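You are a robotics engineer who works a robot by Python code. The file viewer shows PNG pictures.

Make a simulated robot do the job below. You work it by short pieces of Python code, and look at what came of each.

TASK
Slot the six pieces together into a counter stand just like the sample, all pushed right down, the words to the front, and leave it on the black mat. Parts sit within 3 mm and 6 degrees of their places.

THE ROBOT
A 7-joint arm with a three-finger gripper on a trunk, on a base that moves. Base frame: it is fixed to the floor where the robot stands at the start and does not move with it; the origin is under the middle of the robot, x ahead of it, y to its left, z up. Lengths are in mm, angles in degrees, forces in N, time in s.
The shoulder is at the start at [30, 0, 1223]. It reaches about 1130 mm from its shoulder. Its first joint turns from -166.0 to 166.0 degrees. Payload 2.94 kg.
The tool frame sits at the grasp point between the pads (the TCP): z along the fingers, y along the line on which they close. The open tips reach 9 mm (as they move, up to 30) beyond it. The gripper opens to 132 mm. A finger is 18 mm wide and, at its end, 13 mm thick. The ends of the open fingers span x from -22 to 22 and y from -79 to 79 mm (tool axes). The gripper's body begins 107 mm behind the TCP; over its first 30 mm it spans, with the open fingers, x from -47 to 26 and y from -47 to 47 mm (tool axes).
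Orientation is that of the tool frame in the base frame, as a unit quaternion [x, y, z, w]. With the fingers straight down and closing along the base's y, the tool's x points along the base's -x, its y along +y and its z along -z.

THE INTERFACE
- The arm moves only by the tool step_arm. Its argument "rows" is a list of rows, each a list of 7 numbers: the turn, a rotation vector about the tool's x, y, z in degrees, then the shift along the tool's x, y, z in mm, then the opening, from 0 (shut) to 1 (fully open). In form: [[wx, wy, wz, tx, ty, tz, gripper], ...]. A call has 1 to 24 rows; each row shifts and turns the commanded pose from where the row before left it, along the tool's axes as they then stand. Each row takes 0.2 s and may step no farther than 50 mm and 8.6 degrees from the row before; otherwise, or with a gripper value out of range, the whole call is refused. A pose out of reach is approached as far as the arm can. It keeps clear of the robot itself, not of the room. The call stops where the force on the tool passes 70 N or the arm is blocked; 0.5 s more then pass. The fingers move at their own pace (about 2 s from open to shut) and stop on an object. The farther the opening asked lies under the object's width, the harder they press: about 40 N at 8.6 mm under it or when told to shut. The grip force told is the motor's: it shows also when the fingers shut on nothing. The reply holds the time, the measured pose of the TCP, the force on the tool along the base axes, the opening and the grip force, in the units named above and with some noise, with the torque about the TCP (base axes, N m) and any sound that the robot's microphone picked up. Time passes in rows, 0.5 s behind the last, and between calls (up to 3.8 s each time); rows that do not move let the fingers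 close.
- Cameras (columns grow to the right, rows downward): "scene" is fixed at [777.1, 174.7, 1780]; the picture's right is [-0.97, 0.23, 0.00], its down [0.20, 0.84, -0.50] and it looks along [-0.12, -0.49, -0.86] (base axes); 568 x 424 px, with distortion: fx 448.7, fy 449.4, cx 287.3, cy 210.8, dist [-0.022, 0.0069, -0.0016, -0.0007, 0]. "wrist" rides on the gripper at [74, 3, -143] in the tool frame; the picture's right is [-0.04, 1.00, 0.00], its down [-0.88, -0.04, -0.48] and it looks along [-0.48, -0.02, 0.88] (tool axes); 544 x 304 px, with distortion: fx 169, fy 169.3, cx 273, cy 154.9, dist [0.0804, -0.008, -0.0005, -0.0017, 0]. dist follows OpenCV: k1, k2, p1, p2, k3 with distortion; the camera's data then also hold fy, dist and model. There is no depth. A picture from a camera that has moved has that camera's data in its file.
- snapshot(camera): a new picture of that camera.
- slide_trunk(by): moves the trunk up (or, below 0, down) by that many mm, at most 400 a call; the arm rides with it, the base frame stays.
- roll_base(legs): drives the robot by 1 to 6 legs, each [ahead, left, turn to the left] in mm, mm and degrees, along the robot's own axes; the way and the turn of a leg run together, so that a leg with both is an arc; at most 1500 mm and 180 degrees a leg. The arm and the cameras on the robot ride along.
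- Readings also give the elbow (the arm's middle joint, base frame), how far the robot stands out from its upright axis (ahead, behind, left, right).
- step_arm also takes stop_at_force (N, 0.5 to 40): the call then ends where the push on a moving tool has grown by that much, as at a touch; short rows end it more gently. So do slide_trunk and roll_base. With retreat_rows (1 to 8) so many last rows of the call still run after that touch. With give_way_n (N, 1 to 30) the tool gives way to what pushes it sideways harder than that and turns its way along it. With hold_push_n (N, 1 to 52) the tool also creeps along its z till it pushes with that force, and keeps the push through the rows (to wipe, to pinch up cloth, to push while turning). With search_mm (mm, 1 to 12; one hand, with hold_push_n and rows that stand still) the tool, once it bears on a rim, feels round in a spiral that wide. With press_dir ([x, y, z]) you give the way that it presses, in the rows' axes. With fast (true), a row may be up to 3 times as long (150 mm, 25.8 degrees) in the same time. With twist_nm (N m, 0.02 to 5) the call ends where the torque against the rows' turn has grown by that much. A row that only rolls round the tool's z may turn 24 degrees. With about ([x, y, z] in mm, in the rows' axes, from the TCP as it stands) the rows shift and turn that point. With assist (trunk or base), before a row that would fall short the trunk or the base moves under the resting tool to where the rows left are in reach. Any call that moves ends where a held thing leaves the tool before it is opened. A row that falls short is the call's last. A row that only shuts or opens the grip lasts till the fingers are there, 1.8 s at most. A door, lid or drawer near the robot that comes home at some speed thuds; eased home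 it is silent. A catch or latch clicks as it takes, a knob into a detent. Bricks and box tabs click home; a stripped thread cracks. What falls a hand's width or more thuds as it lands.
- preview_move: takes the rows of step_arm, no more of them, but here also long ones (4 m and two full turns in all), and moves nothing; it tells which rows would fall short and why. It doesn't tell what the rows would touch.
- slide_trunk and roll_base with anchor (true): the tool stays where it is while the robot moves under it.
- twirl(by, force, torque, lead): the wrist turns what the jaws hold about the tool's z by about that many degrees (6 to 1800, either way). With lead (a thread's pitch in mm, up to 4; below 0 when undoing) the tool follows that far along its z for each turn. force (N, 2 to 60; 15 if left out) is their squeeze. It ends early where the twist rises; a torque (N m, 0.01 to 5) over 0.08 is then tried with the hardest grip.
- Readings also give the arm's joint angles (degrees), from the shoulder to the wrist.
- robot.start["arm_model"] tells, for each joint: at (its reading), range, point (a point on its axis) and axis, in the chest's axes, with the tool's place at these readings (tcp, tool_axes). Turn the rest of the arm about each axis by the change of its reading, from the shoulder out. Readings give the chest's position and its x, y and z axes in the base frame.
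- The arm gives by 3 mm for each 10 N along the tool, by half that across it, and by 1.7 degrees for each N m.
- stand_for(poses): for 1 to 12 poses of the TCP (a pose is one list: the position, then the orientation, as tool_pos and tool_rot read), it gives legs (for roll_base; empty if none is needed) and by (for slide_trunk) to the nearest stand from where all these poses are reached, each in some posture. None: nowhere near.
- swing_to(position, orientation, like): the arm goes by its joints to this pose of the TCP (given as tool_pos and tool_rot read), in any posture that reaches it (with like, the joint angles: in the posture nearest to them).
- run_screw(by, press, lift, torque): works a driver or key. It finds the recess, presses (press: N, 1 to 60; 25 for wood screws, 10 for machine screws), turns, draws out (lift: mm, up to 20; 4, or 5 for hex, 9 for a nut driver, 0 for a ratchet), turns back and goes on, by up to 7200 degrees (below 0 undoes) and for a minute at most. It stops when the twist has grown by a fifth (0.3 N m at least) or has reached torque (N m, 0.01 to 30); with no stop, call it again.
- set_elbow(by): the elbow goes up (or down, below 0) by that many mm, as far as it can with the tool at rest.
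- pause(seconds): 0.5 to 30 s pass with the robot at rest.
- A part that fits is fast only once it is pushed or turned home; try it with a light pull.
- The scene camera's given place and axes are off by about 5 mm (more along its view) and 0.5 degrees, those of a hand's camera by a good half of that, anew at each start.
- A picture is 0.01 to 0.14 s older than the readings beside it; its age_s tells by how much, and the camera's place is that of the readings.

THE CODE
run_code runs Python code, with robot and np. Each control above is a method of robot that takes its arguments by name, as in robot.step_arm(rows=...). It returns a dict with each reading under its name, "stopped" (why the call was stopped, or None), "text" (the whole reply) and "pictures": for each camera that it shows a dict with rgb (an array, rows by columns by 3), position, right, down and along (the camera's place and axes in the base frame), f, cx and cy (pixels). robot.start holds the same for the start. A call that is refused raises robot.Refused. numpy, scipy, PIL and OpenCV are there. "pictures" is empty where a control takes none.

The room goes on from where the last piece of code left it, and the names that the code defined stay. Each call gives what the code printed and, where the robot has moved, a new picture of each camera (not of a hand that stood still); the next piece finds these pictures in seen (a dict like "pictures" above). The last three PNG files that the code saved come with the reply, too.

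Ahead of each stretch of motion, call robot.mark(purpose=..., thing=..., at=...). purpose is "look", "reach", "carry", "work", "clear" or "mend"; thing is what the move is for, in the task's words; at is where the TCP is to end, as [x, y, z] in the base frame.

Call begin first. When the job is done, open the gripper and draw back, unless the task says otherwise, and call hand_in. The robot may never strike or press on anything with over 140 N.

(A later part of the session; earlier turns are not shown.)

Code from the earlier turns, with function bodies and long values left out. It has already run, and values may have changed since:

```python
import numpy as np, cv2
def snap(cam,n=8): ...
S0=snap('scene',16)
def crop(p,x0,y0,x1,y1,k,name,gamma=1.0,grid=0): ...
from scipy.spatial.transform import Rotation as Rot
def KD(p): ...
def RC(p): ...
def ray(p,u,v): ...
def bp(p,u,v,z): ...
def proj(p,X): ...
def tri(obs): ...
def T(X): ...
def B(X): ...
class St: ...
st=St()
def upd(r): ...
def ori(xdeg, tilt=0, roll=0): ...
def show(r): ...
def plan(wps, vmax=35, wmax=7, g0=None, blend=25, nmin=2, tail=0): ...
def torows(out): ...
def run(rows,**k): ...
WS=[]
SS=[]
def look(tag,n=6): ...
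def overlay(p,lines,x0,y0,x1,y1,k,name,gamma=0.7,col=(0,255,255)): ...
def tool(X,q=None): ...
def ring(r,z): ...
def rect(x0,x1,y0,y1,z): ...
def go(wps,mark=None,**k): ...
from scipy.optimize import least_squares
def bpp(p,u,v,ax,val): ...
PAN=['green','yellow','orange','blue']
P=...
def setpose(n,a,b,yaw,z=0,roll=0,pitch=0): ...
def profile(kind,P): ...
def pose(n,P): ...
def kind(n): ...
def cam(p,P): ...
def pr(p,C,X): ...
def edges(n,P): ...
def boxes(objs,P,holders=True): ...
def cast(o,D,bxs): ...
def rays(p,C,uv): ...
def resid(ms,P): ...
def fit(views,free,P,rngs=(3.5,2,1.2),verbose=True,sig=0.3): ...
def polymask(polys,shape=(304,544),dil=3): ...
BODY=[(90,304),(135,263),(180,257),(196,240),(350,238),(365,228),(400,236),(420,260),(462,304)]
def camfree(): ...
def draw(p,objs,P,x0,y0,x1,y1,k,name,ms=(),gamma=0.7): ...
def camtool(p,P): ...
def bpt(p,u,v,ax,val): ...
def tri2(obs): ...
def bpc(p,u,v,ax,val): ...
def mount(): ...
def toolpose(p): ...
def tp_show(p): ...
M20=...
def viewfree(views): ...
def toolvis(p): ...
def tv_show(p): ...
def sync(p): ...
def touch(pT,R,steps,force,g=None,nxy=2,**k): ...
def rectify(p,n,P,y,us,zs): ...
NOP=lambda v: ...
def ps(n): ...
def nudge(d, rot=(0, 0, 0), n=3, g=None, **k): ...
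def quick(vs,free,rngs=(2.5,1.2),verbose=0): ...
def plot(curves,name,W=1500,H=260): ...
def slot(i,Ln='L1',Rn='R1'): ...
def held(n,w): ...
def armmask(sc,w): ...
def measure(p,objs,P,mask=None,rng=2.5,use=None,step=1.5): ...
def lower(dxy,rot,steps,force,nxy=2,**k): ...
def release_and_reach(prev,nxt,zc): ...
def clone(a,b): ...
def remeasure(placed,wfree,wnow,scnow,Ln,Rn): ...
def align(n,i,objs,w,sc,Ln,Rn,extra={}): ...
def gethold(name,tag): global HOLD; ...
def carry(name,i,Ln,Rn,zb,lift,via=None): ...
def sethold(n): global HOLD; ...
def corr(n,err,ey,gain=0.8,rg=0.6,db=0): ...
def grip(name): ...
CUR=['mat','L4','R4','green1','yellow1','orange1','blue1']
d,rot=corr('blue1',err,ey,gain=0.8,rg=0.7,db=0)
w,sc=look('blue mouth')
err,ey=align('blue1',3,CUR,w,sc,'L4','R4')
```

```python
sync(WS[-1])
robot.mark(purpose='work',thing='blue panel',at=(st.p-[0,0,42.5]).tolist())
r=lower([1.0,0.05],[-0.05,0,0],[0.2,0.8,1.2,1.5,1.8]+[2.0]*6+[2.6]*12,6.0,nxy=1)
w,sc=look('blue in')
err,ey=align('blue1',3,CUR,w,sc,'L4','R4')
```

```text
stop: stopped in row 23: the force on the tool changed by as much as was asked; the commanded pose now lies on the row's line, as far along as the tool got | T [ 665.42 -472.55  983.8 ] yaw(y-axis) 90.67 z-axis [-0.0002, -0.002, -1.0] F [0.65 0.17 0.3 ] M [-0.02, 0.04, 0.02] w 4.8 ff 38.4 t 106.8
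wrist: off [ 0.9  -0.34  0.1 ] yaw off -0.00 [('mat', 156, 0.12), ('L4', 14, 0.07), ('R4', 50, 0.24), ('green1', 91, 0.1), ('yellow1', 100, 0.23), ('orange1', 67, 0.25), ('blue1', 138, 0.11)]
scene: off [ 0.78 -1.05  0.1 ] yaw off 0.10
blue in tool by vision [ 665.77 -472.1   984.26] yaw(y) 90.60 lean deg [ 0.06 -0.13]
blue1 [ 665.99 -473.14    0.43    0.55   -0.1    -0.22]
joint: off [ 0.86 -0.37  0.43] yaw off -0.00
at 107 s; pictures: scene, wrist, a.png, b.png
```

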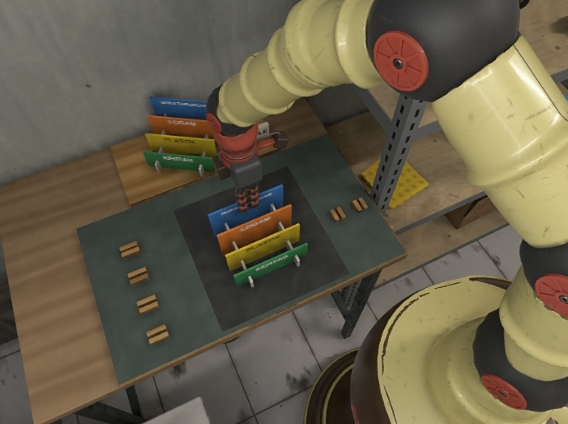

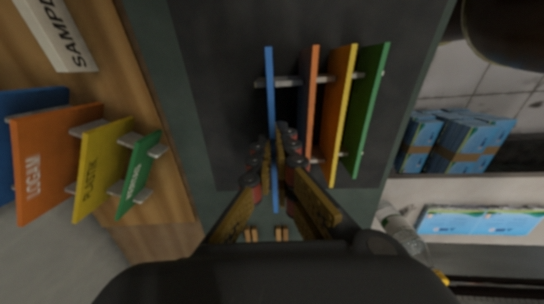

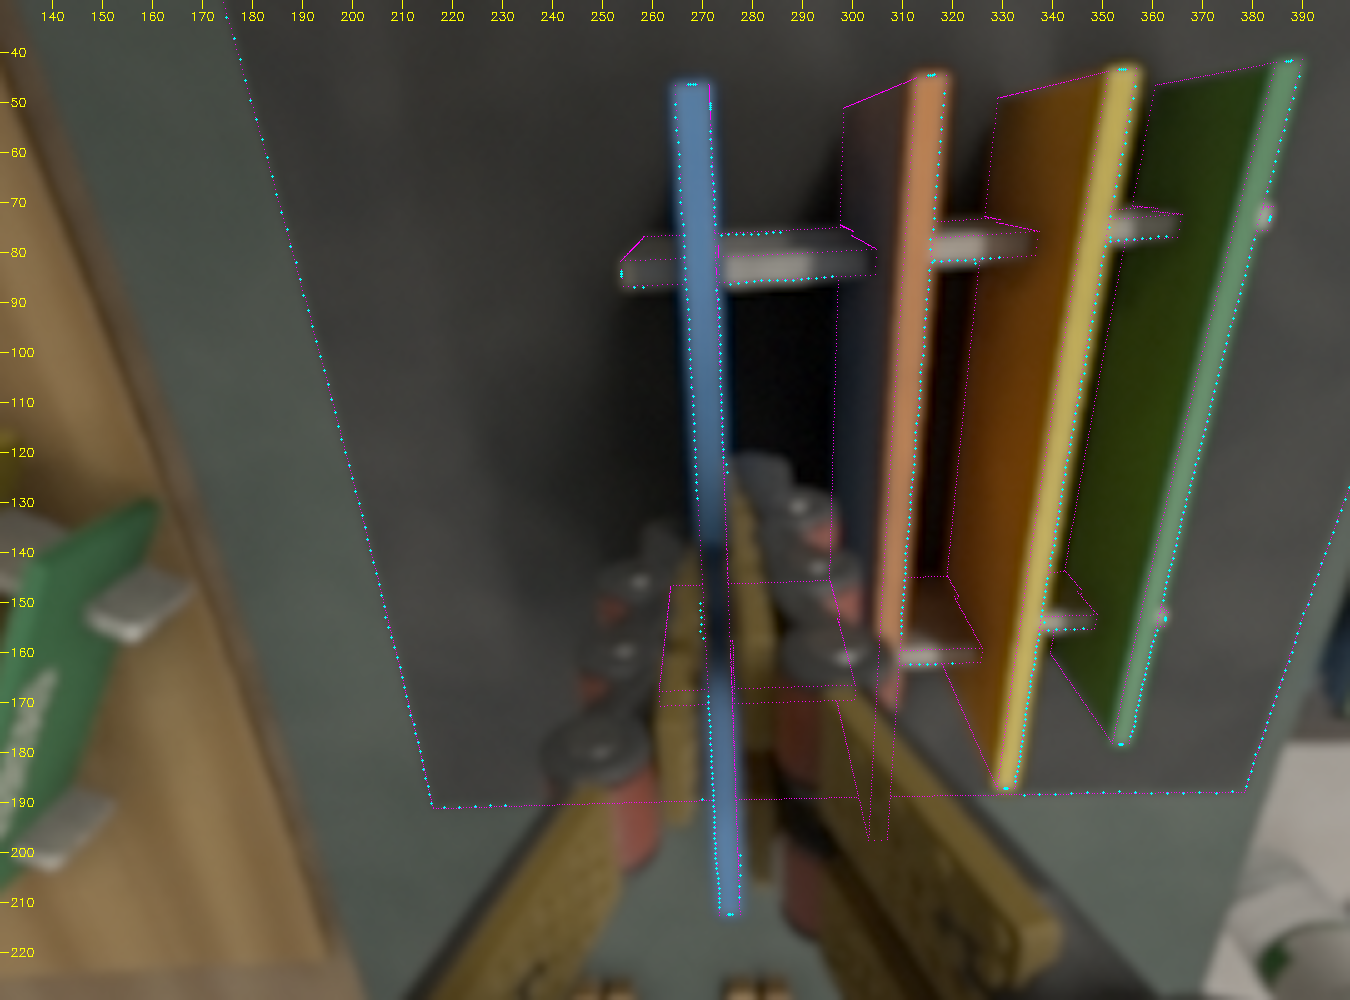

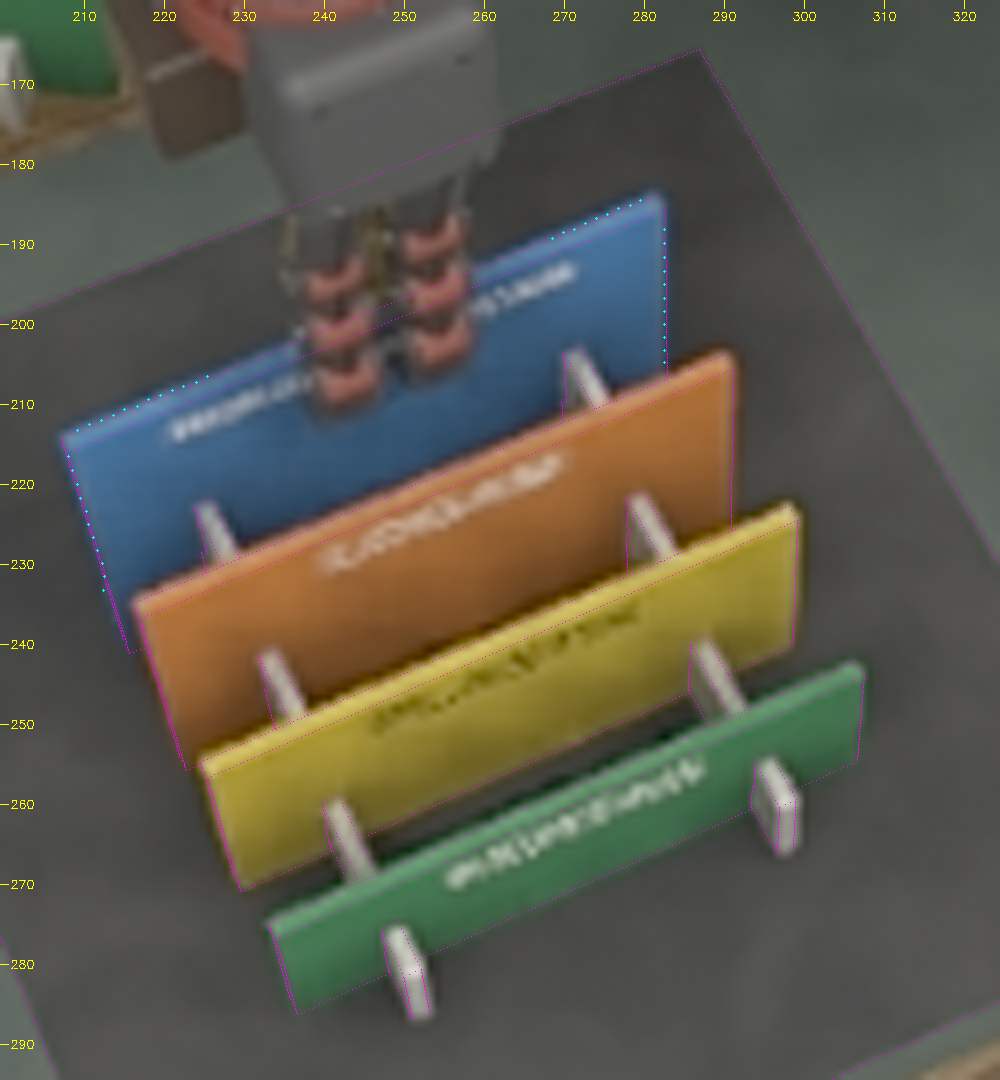

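```python
sync(WS[-1])
r=lower([-0.2,0.1],[0,0,0],[1.6]*4,12.0,nxy=1)
robot.mark(purpose='clear',thing='counter stand',at=B([665,-465,1140]).tolist())
r=run([[0,0,0,0,0,0,0.15]])
wf,scf=look('blue free')
assert st.r['grip_width']>18
p0=T(st.p)
r=go([(p0+[0,0,55],st.R,0.2),([665,-465,1140],st.R,1.0)],vmax=28)
w,sc=look('end',10)
fr={}
for n in CUR[1:]: fr.update({n+'_a':2,n+'_b':2,n+'_yaw':2,n+'_roll':(0,1),n+'_pit':(0,1),n+'_z':(0,3)})
ms=quick([(wf,CUR,M20),(w,CUR,polymask([BODY,[(105,140),(215,140),(215,260),(105,260)],[(330,120),(460,120),(460,260),(345,260),(330,170)]])),(sc,CUR,armmask(sc,w))],fr,rngs=(2,1.2))
for n in CUR[1:]: ps(n)
for i,n in enumerate(PAN): c,yw,sp_=slot(i,'L4','R4'); print(n,pose(n+'1',P)[0]-c,round(P[n+'1_yaw']-yw,2),round(sp_,1))
crop(sc,120,80,360,340,5,'a.png',0.8); crop(w,0,0,544,304,3,'b.png',0.8);
```

```text
stop: stopped in row 4: the force on the tool changed by as much as was asked; the commanded pose now lies on the row's line, as far along as the tool got | T [ 665.22 -472.51  983.8 ] yaw(y-axis) 90.67 z-axis [0.0016, -0.0042, -1.0] F [-0.25  0.77 -0.3 ] M [0.02, -0.0, -0.01] w 4.8 ff 37.9 t 108.4
stop: None | T [ 664.37 -471.72  982.  ] yaw(y-axis) 90.67 z-axis [0.0, 0.0, -1.0] F [-0.76  0.77  0.9 ] M [-0.06, -0.02, -0.01] w 19.9 ff 0.0 t 109.2
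stop: None | T [ 665.16 -466.06 1140.5 ] yaw(y-axis) 90.56 z-axis [0.0058, -0.0026, -1.0] F [-0.75 -0.15  0.3 ] M [0.01, 0.03, -0.02] w 131.6 ff 0.1 t 111.4
L4 [ 718.03 -412.62    0.29  -90.13   -0.17   -1.84]
R4 [ 609.61 -413.11   -0.95  -89.3     0.56   -0.  ]
green1 [ 664.04 -353.05    0.36    0.53   -0.07   -0.21]
yellow1 [ 664.4  -392.9     0.17    0.58    0.03    0.05]
orange1 [ 664.51 -433.67    0.01    0.49    0.14   -0.36]
blue1 [ 664.84 -473.58    0.27    0.51    0.14   -0.33]
green [ 0.52 -0.02  0.49] 0.26 109.3
yellow [ 0.67 -0.01  0.44] 0.31 108.7
orange [ 0.59 -0.91  0.41] 0.23 108.1
blue [ 0.72 -0.95  0.8 ] 0.25 107.6
at 111 s; pictures: scene, wrist, a.png, b.png
```

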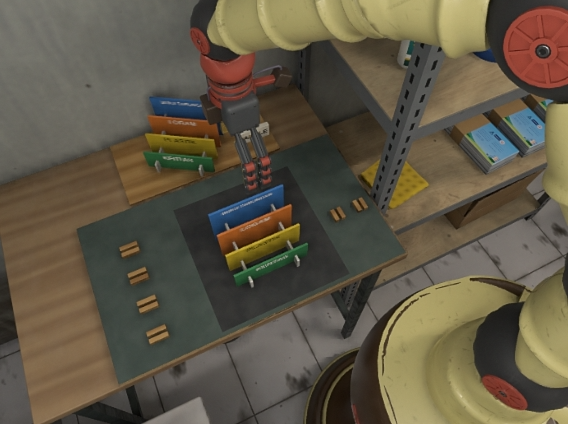

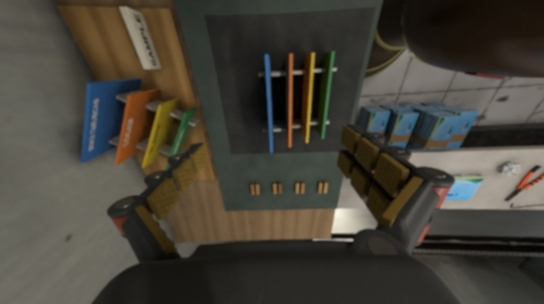

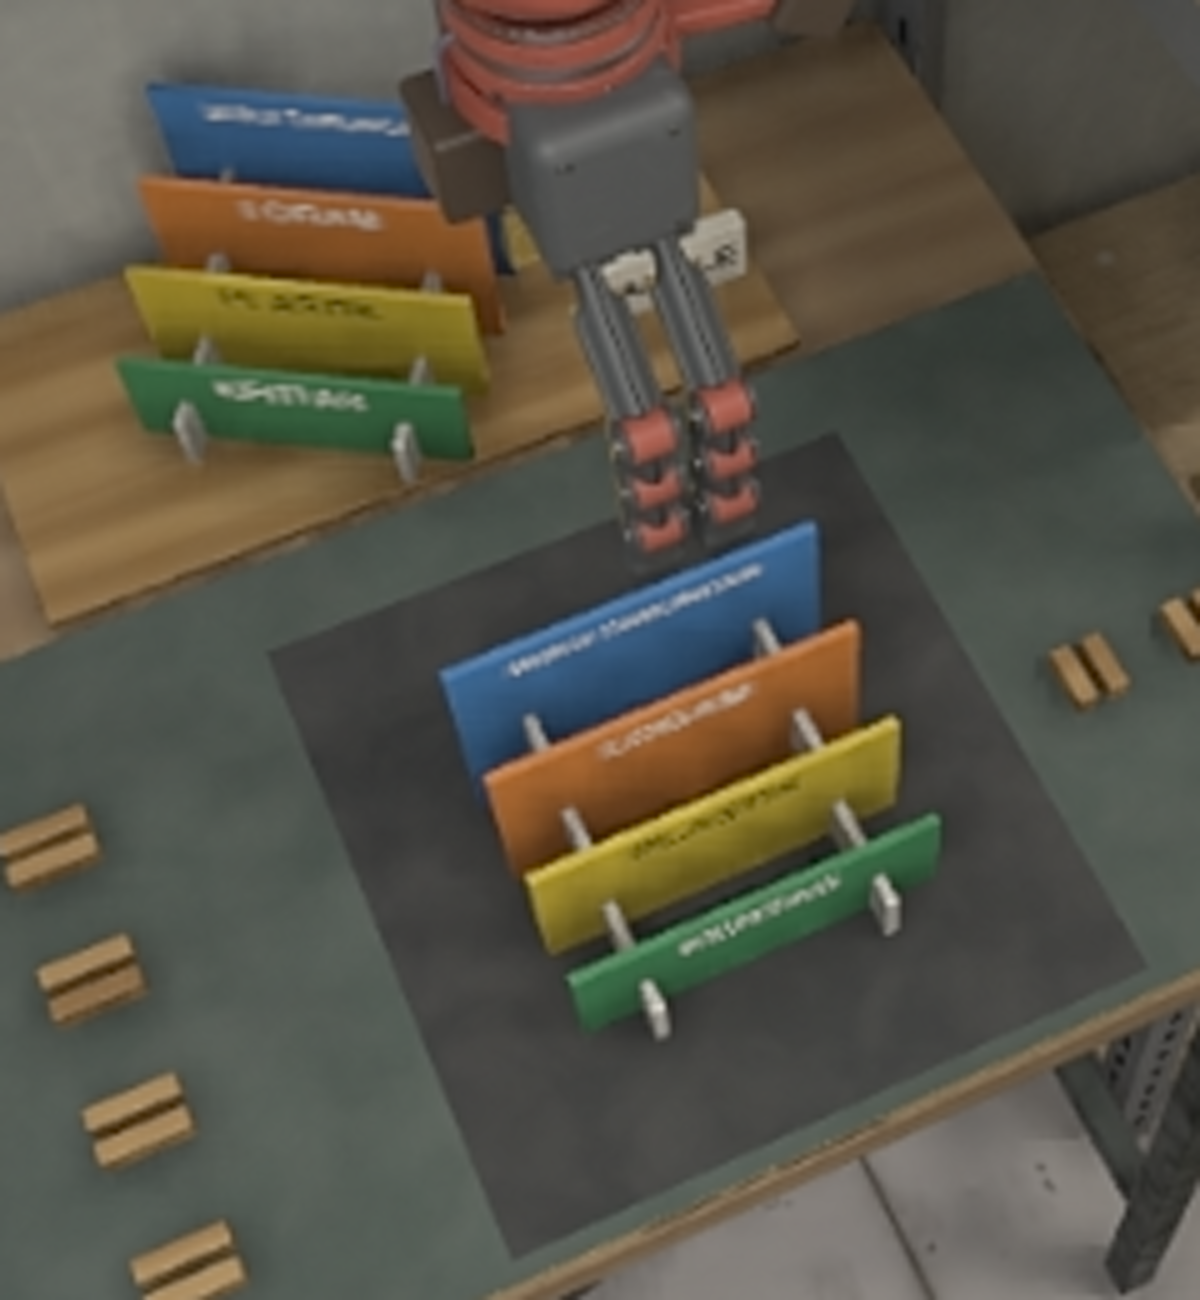

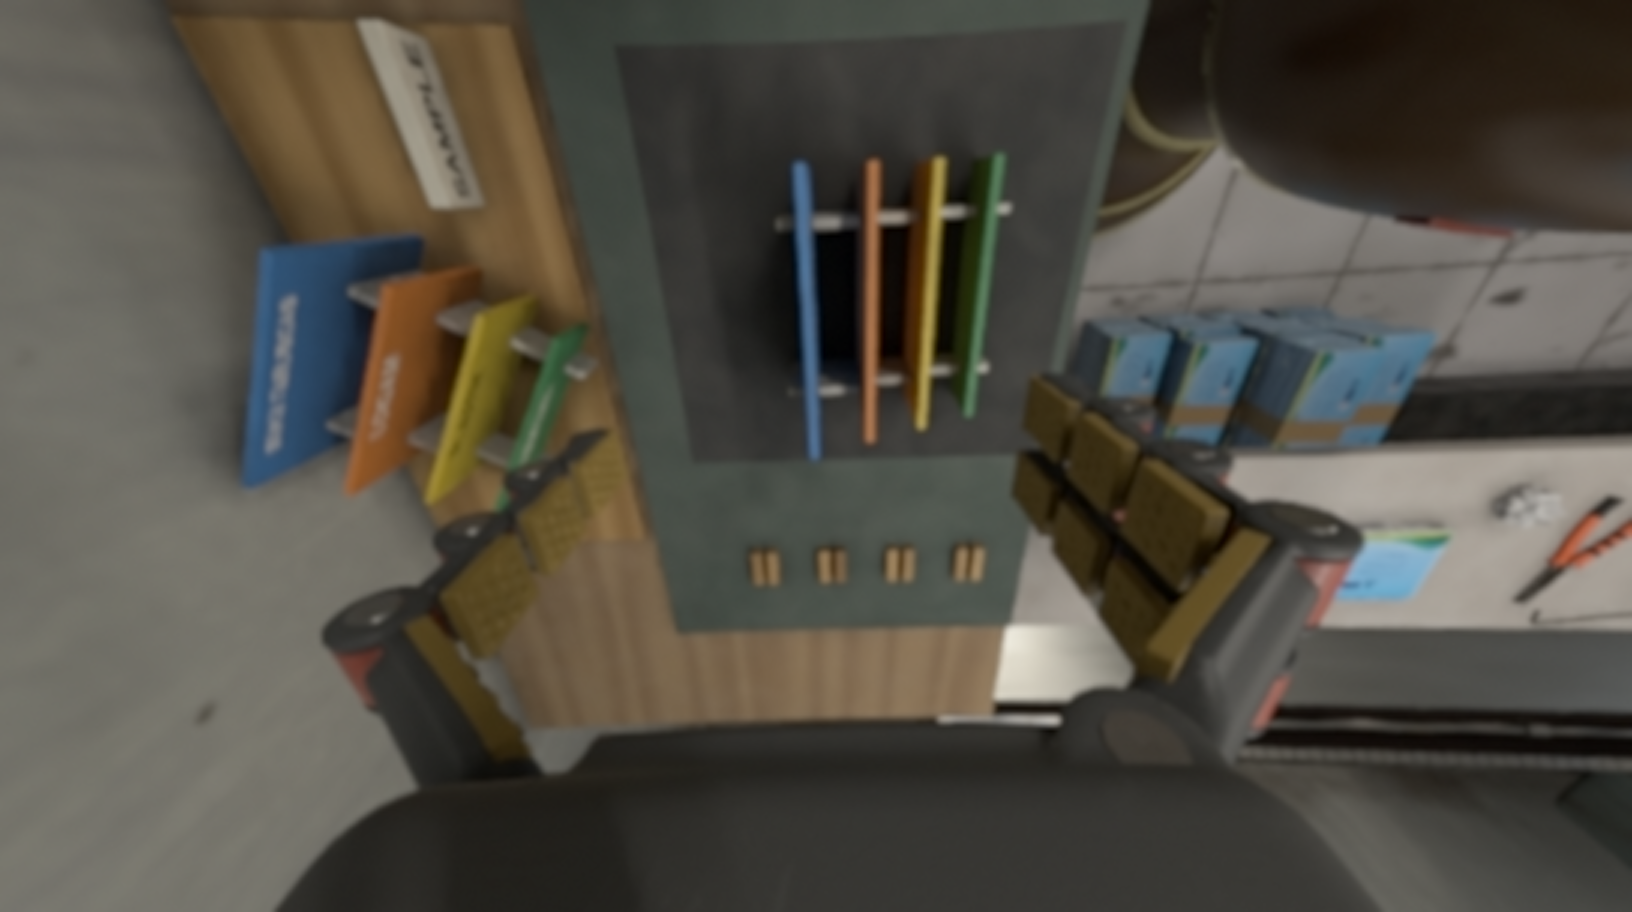

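```python
Q=dict(P)
pts={'green':[(142.8,151.5),(211.5,157.5)],'yellow':[(144.5,133.8),(213.5,139.5)],'orange':[(147,115.5),(215.8,121.3)],'blue':[(148.7,97),(217.8,102.5)]}
def place(x):
    R=Rot.from_euler('z',x[3],degrees=True).as_matrix(); o=np.array([x[0],x[1],0])
    for i,n in enumerate(PAN): c=o+R@[0,59.9-39.9*i,0]; Q.update({n+'9_a':c[0],n+'9_b':c[1],n+'9_z':x[2],n+'9_yaw':x[3],n+'9_pit':0,n+'9_roll':0})
    for n,s_ in(('L9',55),('R9',-55)): c=o+R@[s_,0,0]; Q.update({n+'_a':c[0],n+'_b':c[1],n+'_z':x[2],n+'_yaw':x[3]-90,n+'_pit':0,n+'_roll':0})
def f(x):
    place(x); out=[]
    for n,q in pts.items():
        o,R=pose(n+'9',Q); out.append((pr(S0,cam(S0,Q),np.array([[85,0,Q[n+'_h']],[-85,0,Q[n+'_h']]])@R.T+o)-q).ravel())
    return np.concatenate(out)
res=least_squares(f,[730,-730,8,25]); print(res.x,np.round(f(res.x),1))
draw(S0,['L9','R9']+[n+'9' for n in PAN],Q,135,88,230,182,11,'a.png')
clone('L4','L5'); clone('R4','R5'); setpose('L5',719.4,-412.8,-89.5); setpose('R5',609.4,-413.8,-89.5)
draw(SS[-1],['mat','L5','R5']+[n+'1' for n in PAN],P,200,178,315,295,9,'b.png')
```

```text
[ 723.57 -752.3    -4.04  -31.73] [-0.1  0.2  0.1  0.4  0.4 -0.2  0.1  0.  -0.   0.  -0.2 -0.   0.1 -0.2 -0.4 -0.2]
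at 111 s; pictures: a.png, b.png
```

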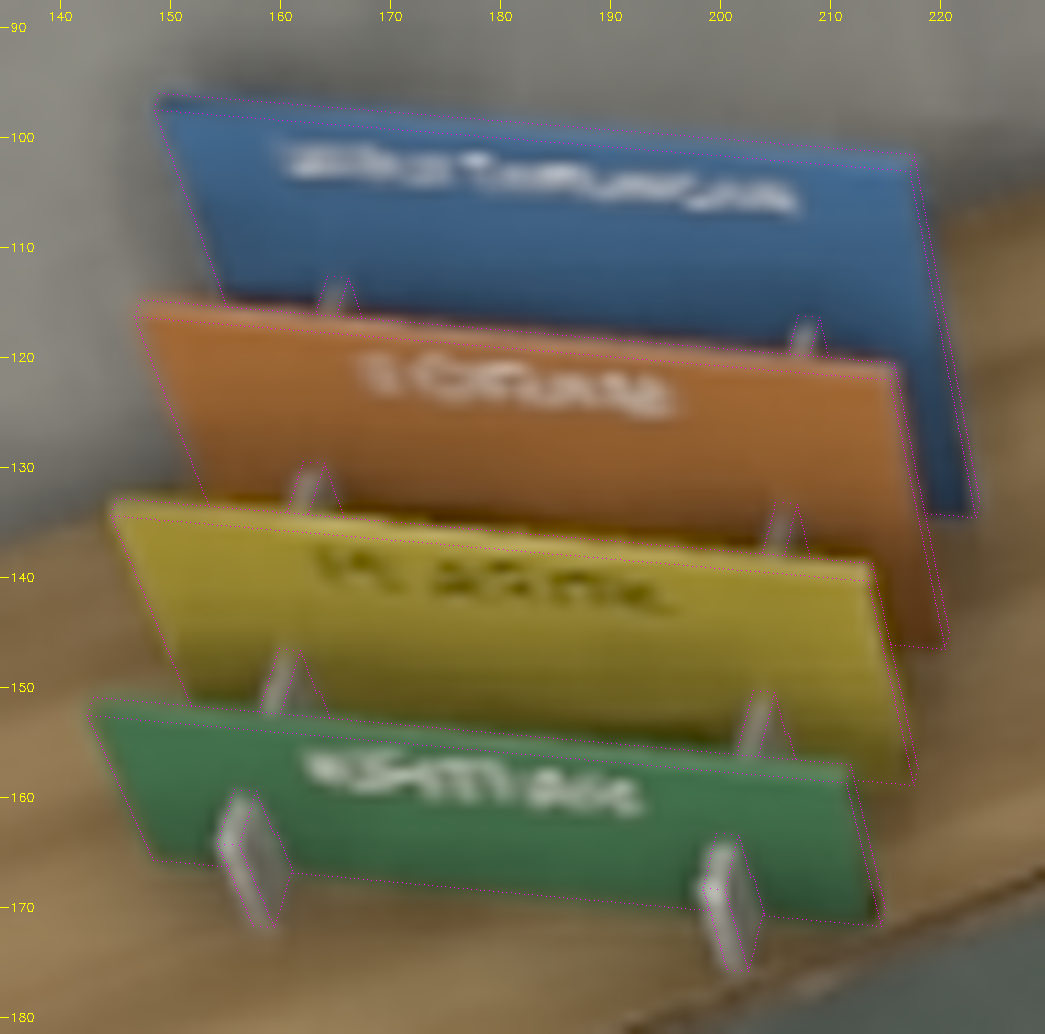

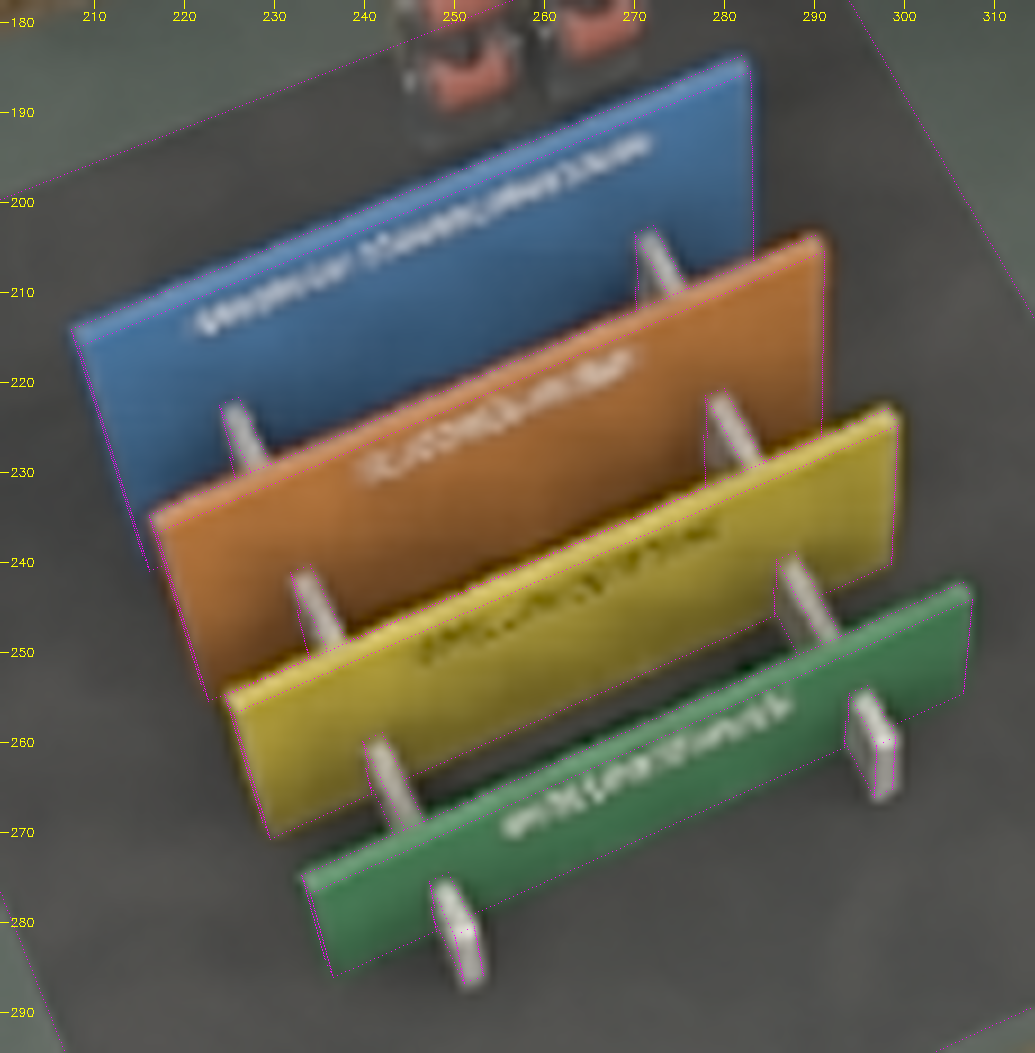

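Request:
hand_in()

```text
Handed in.
```

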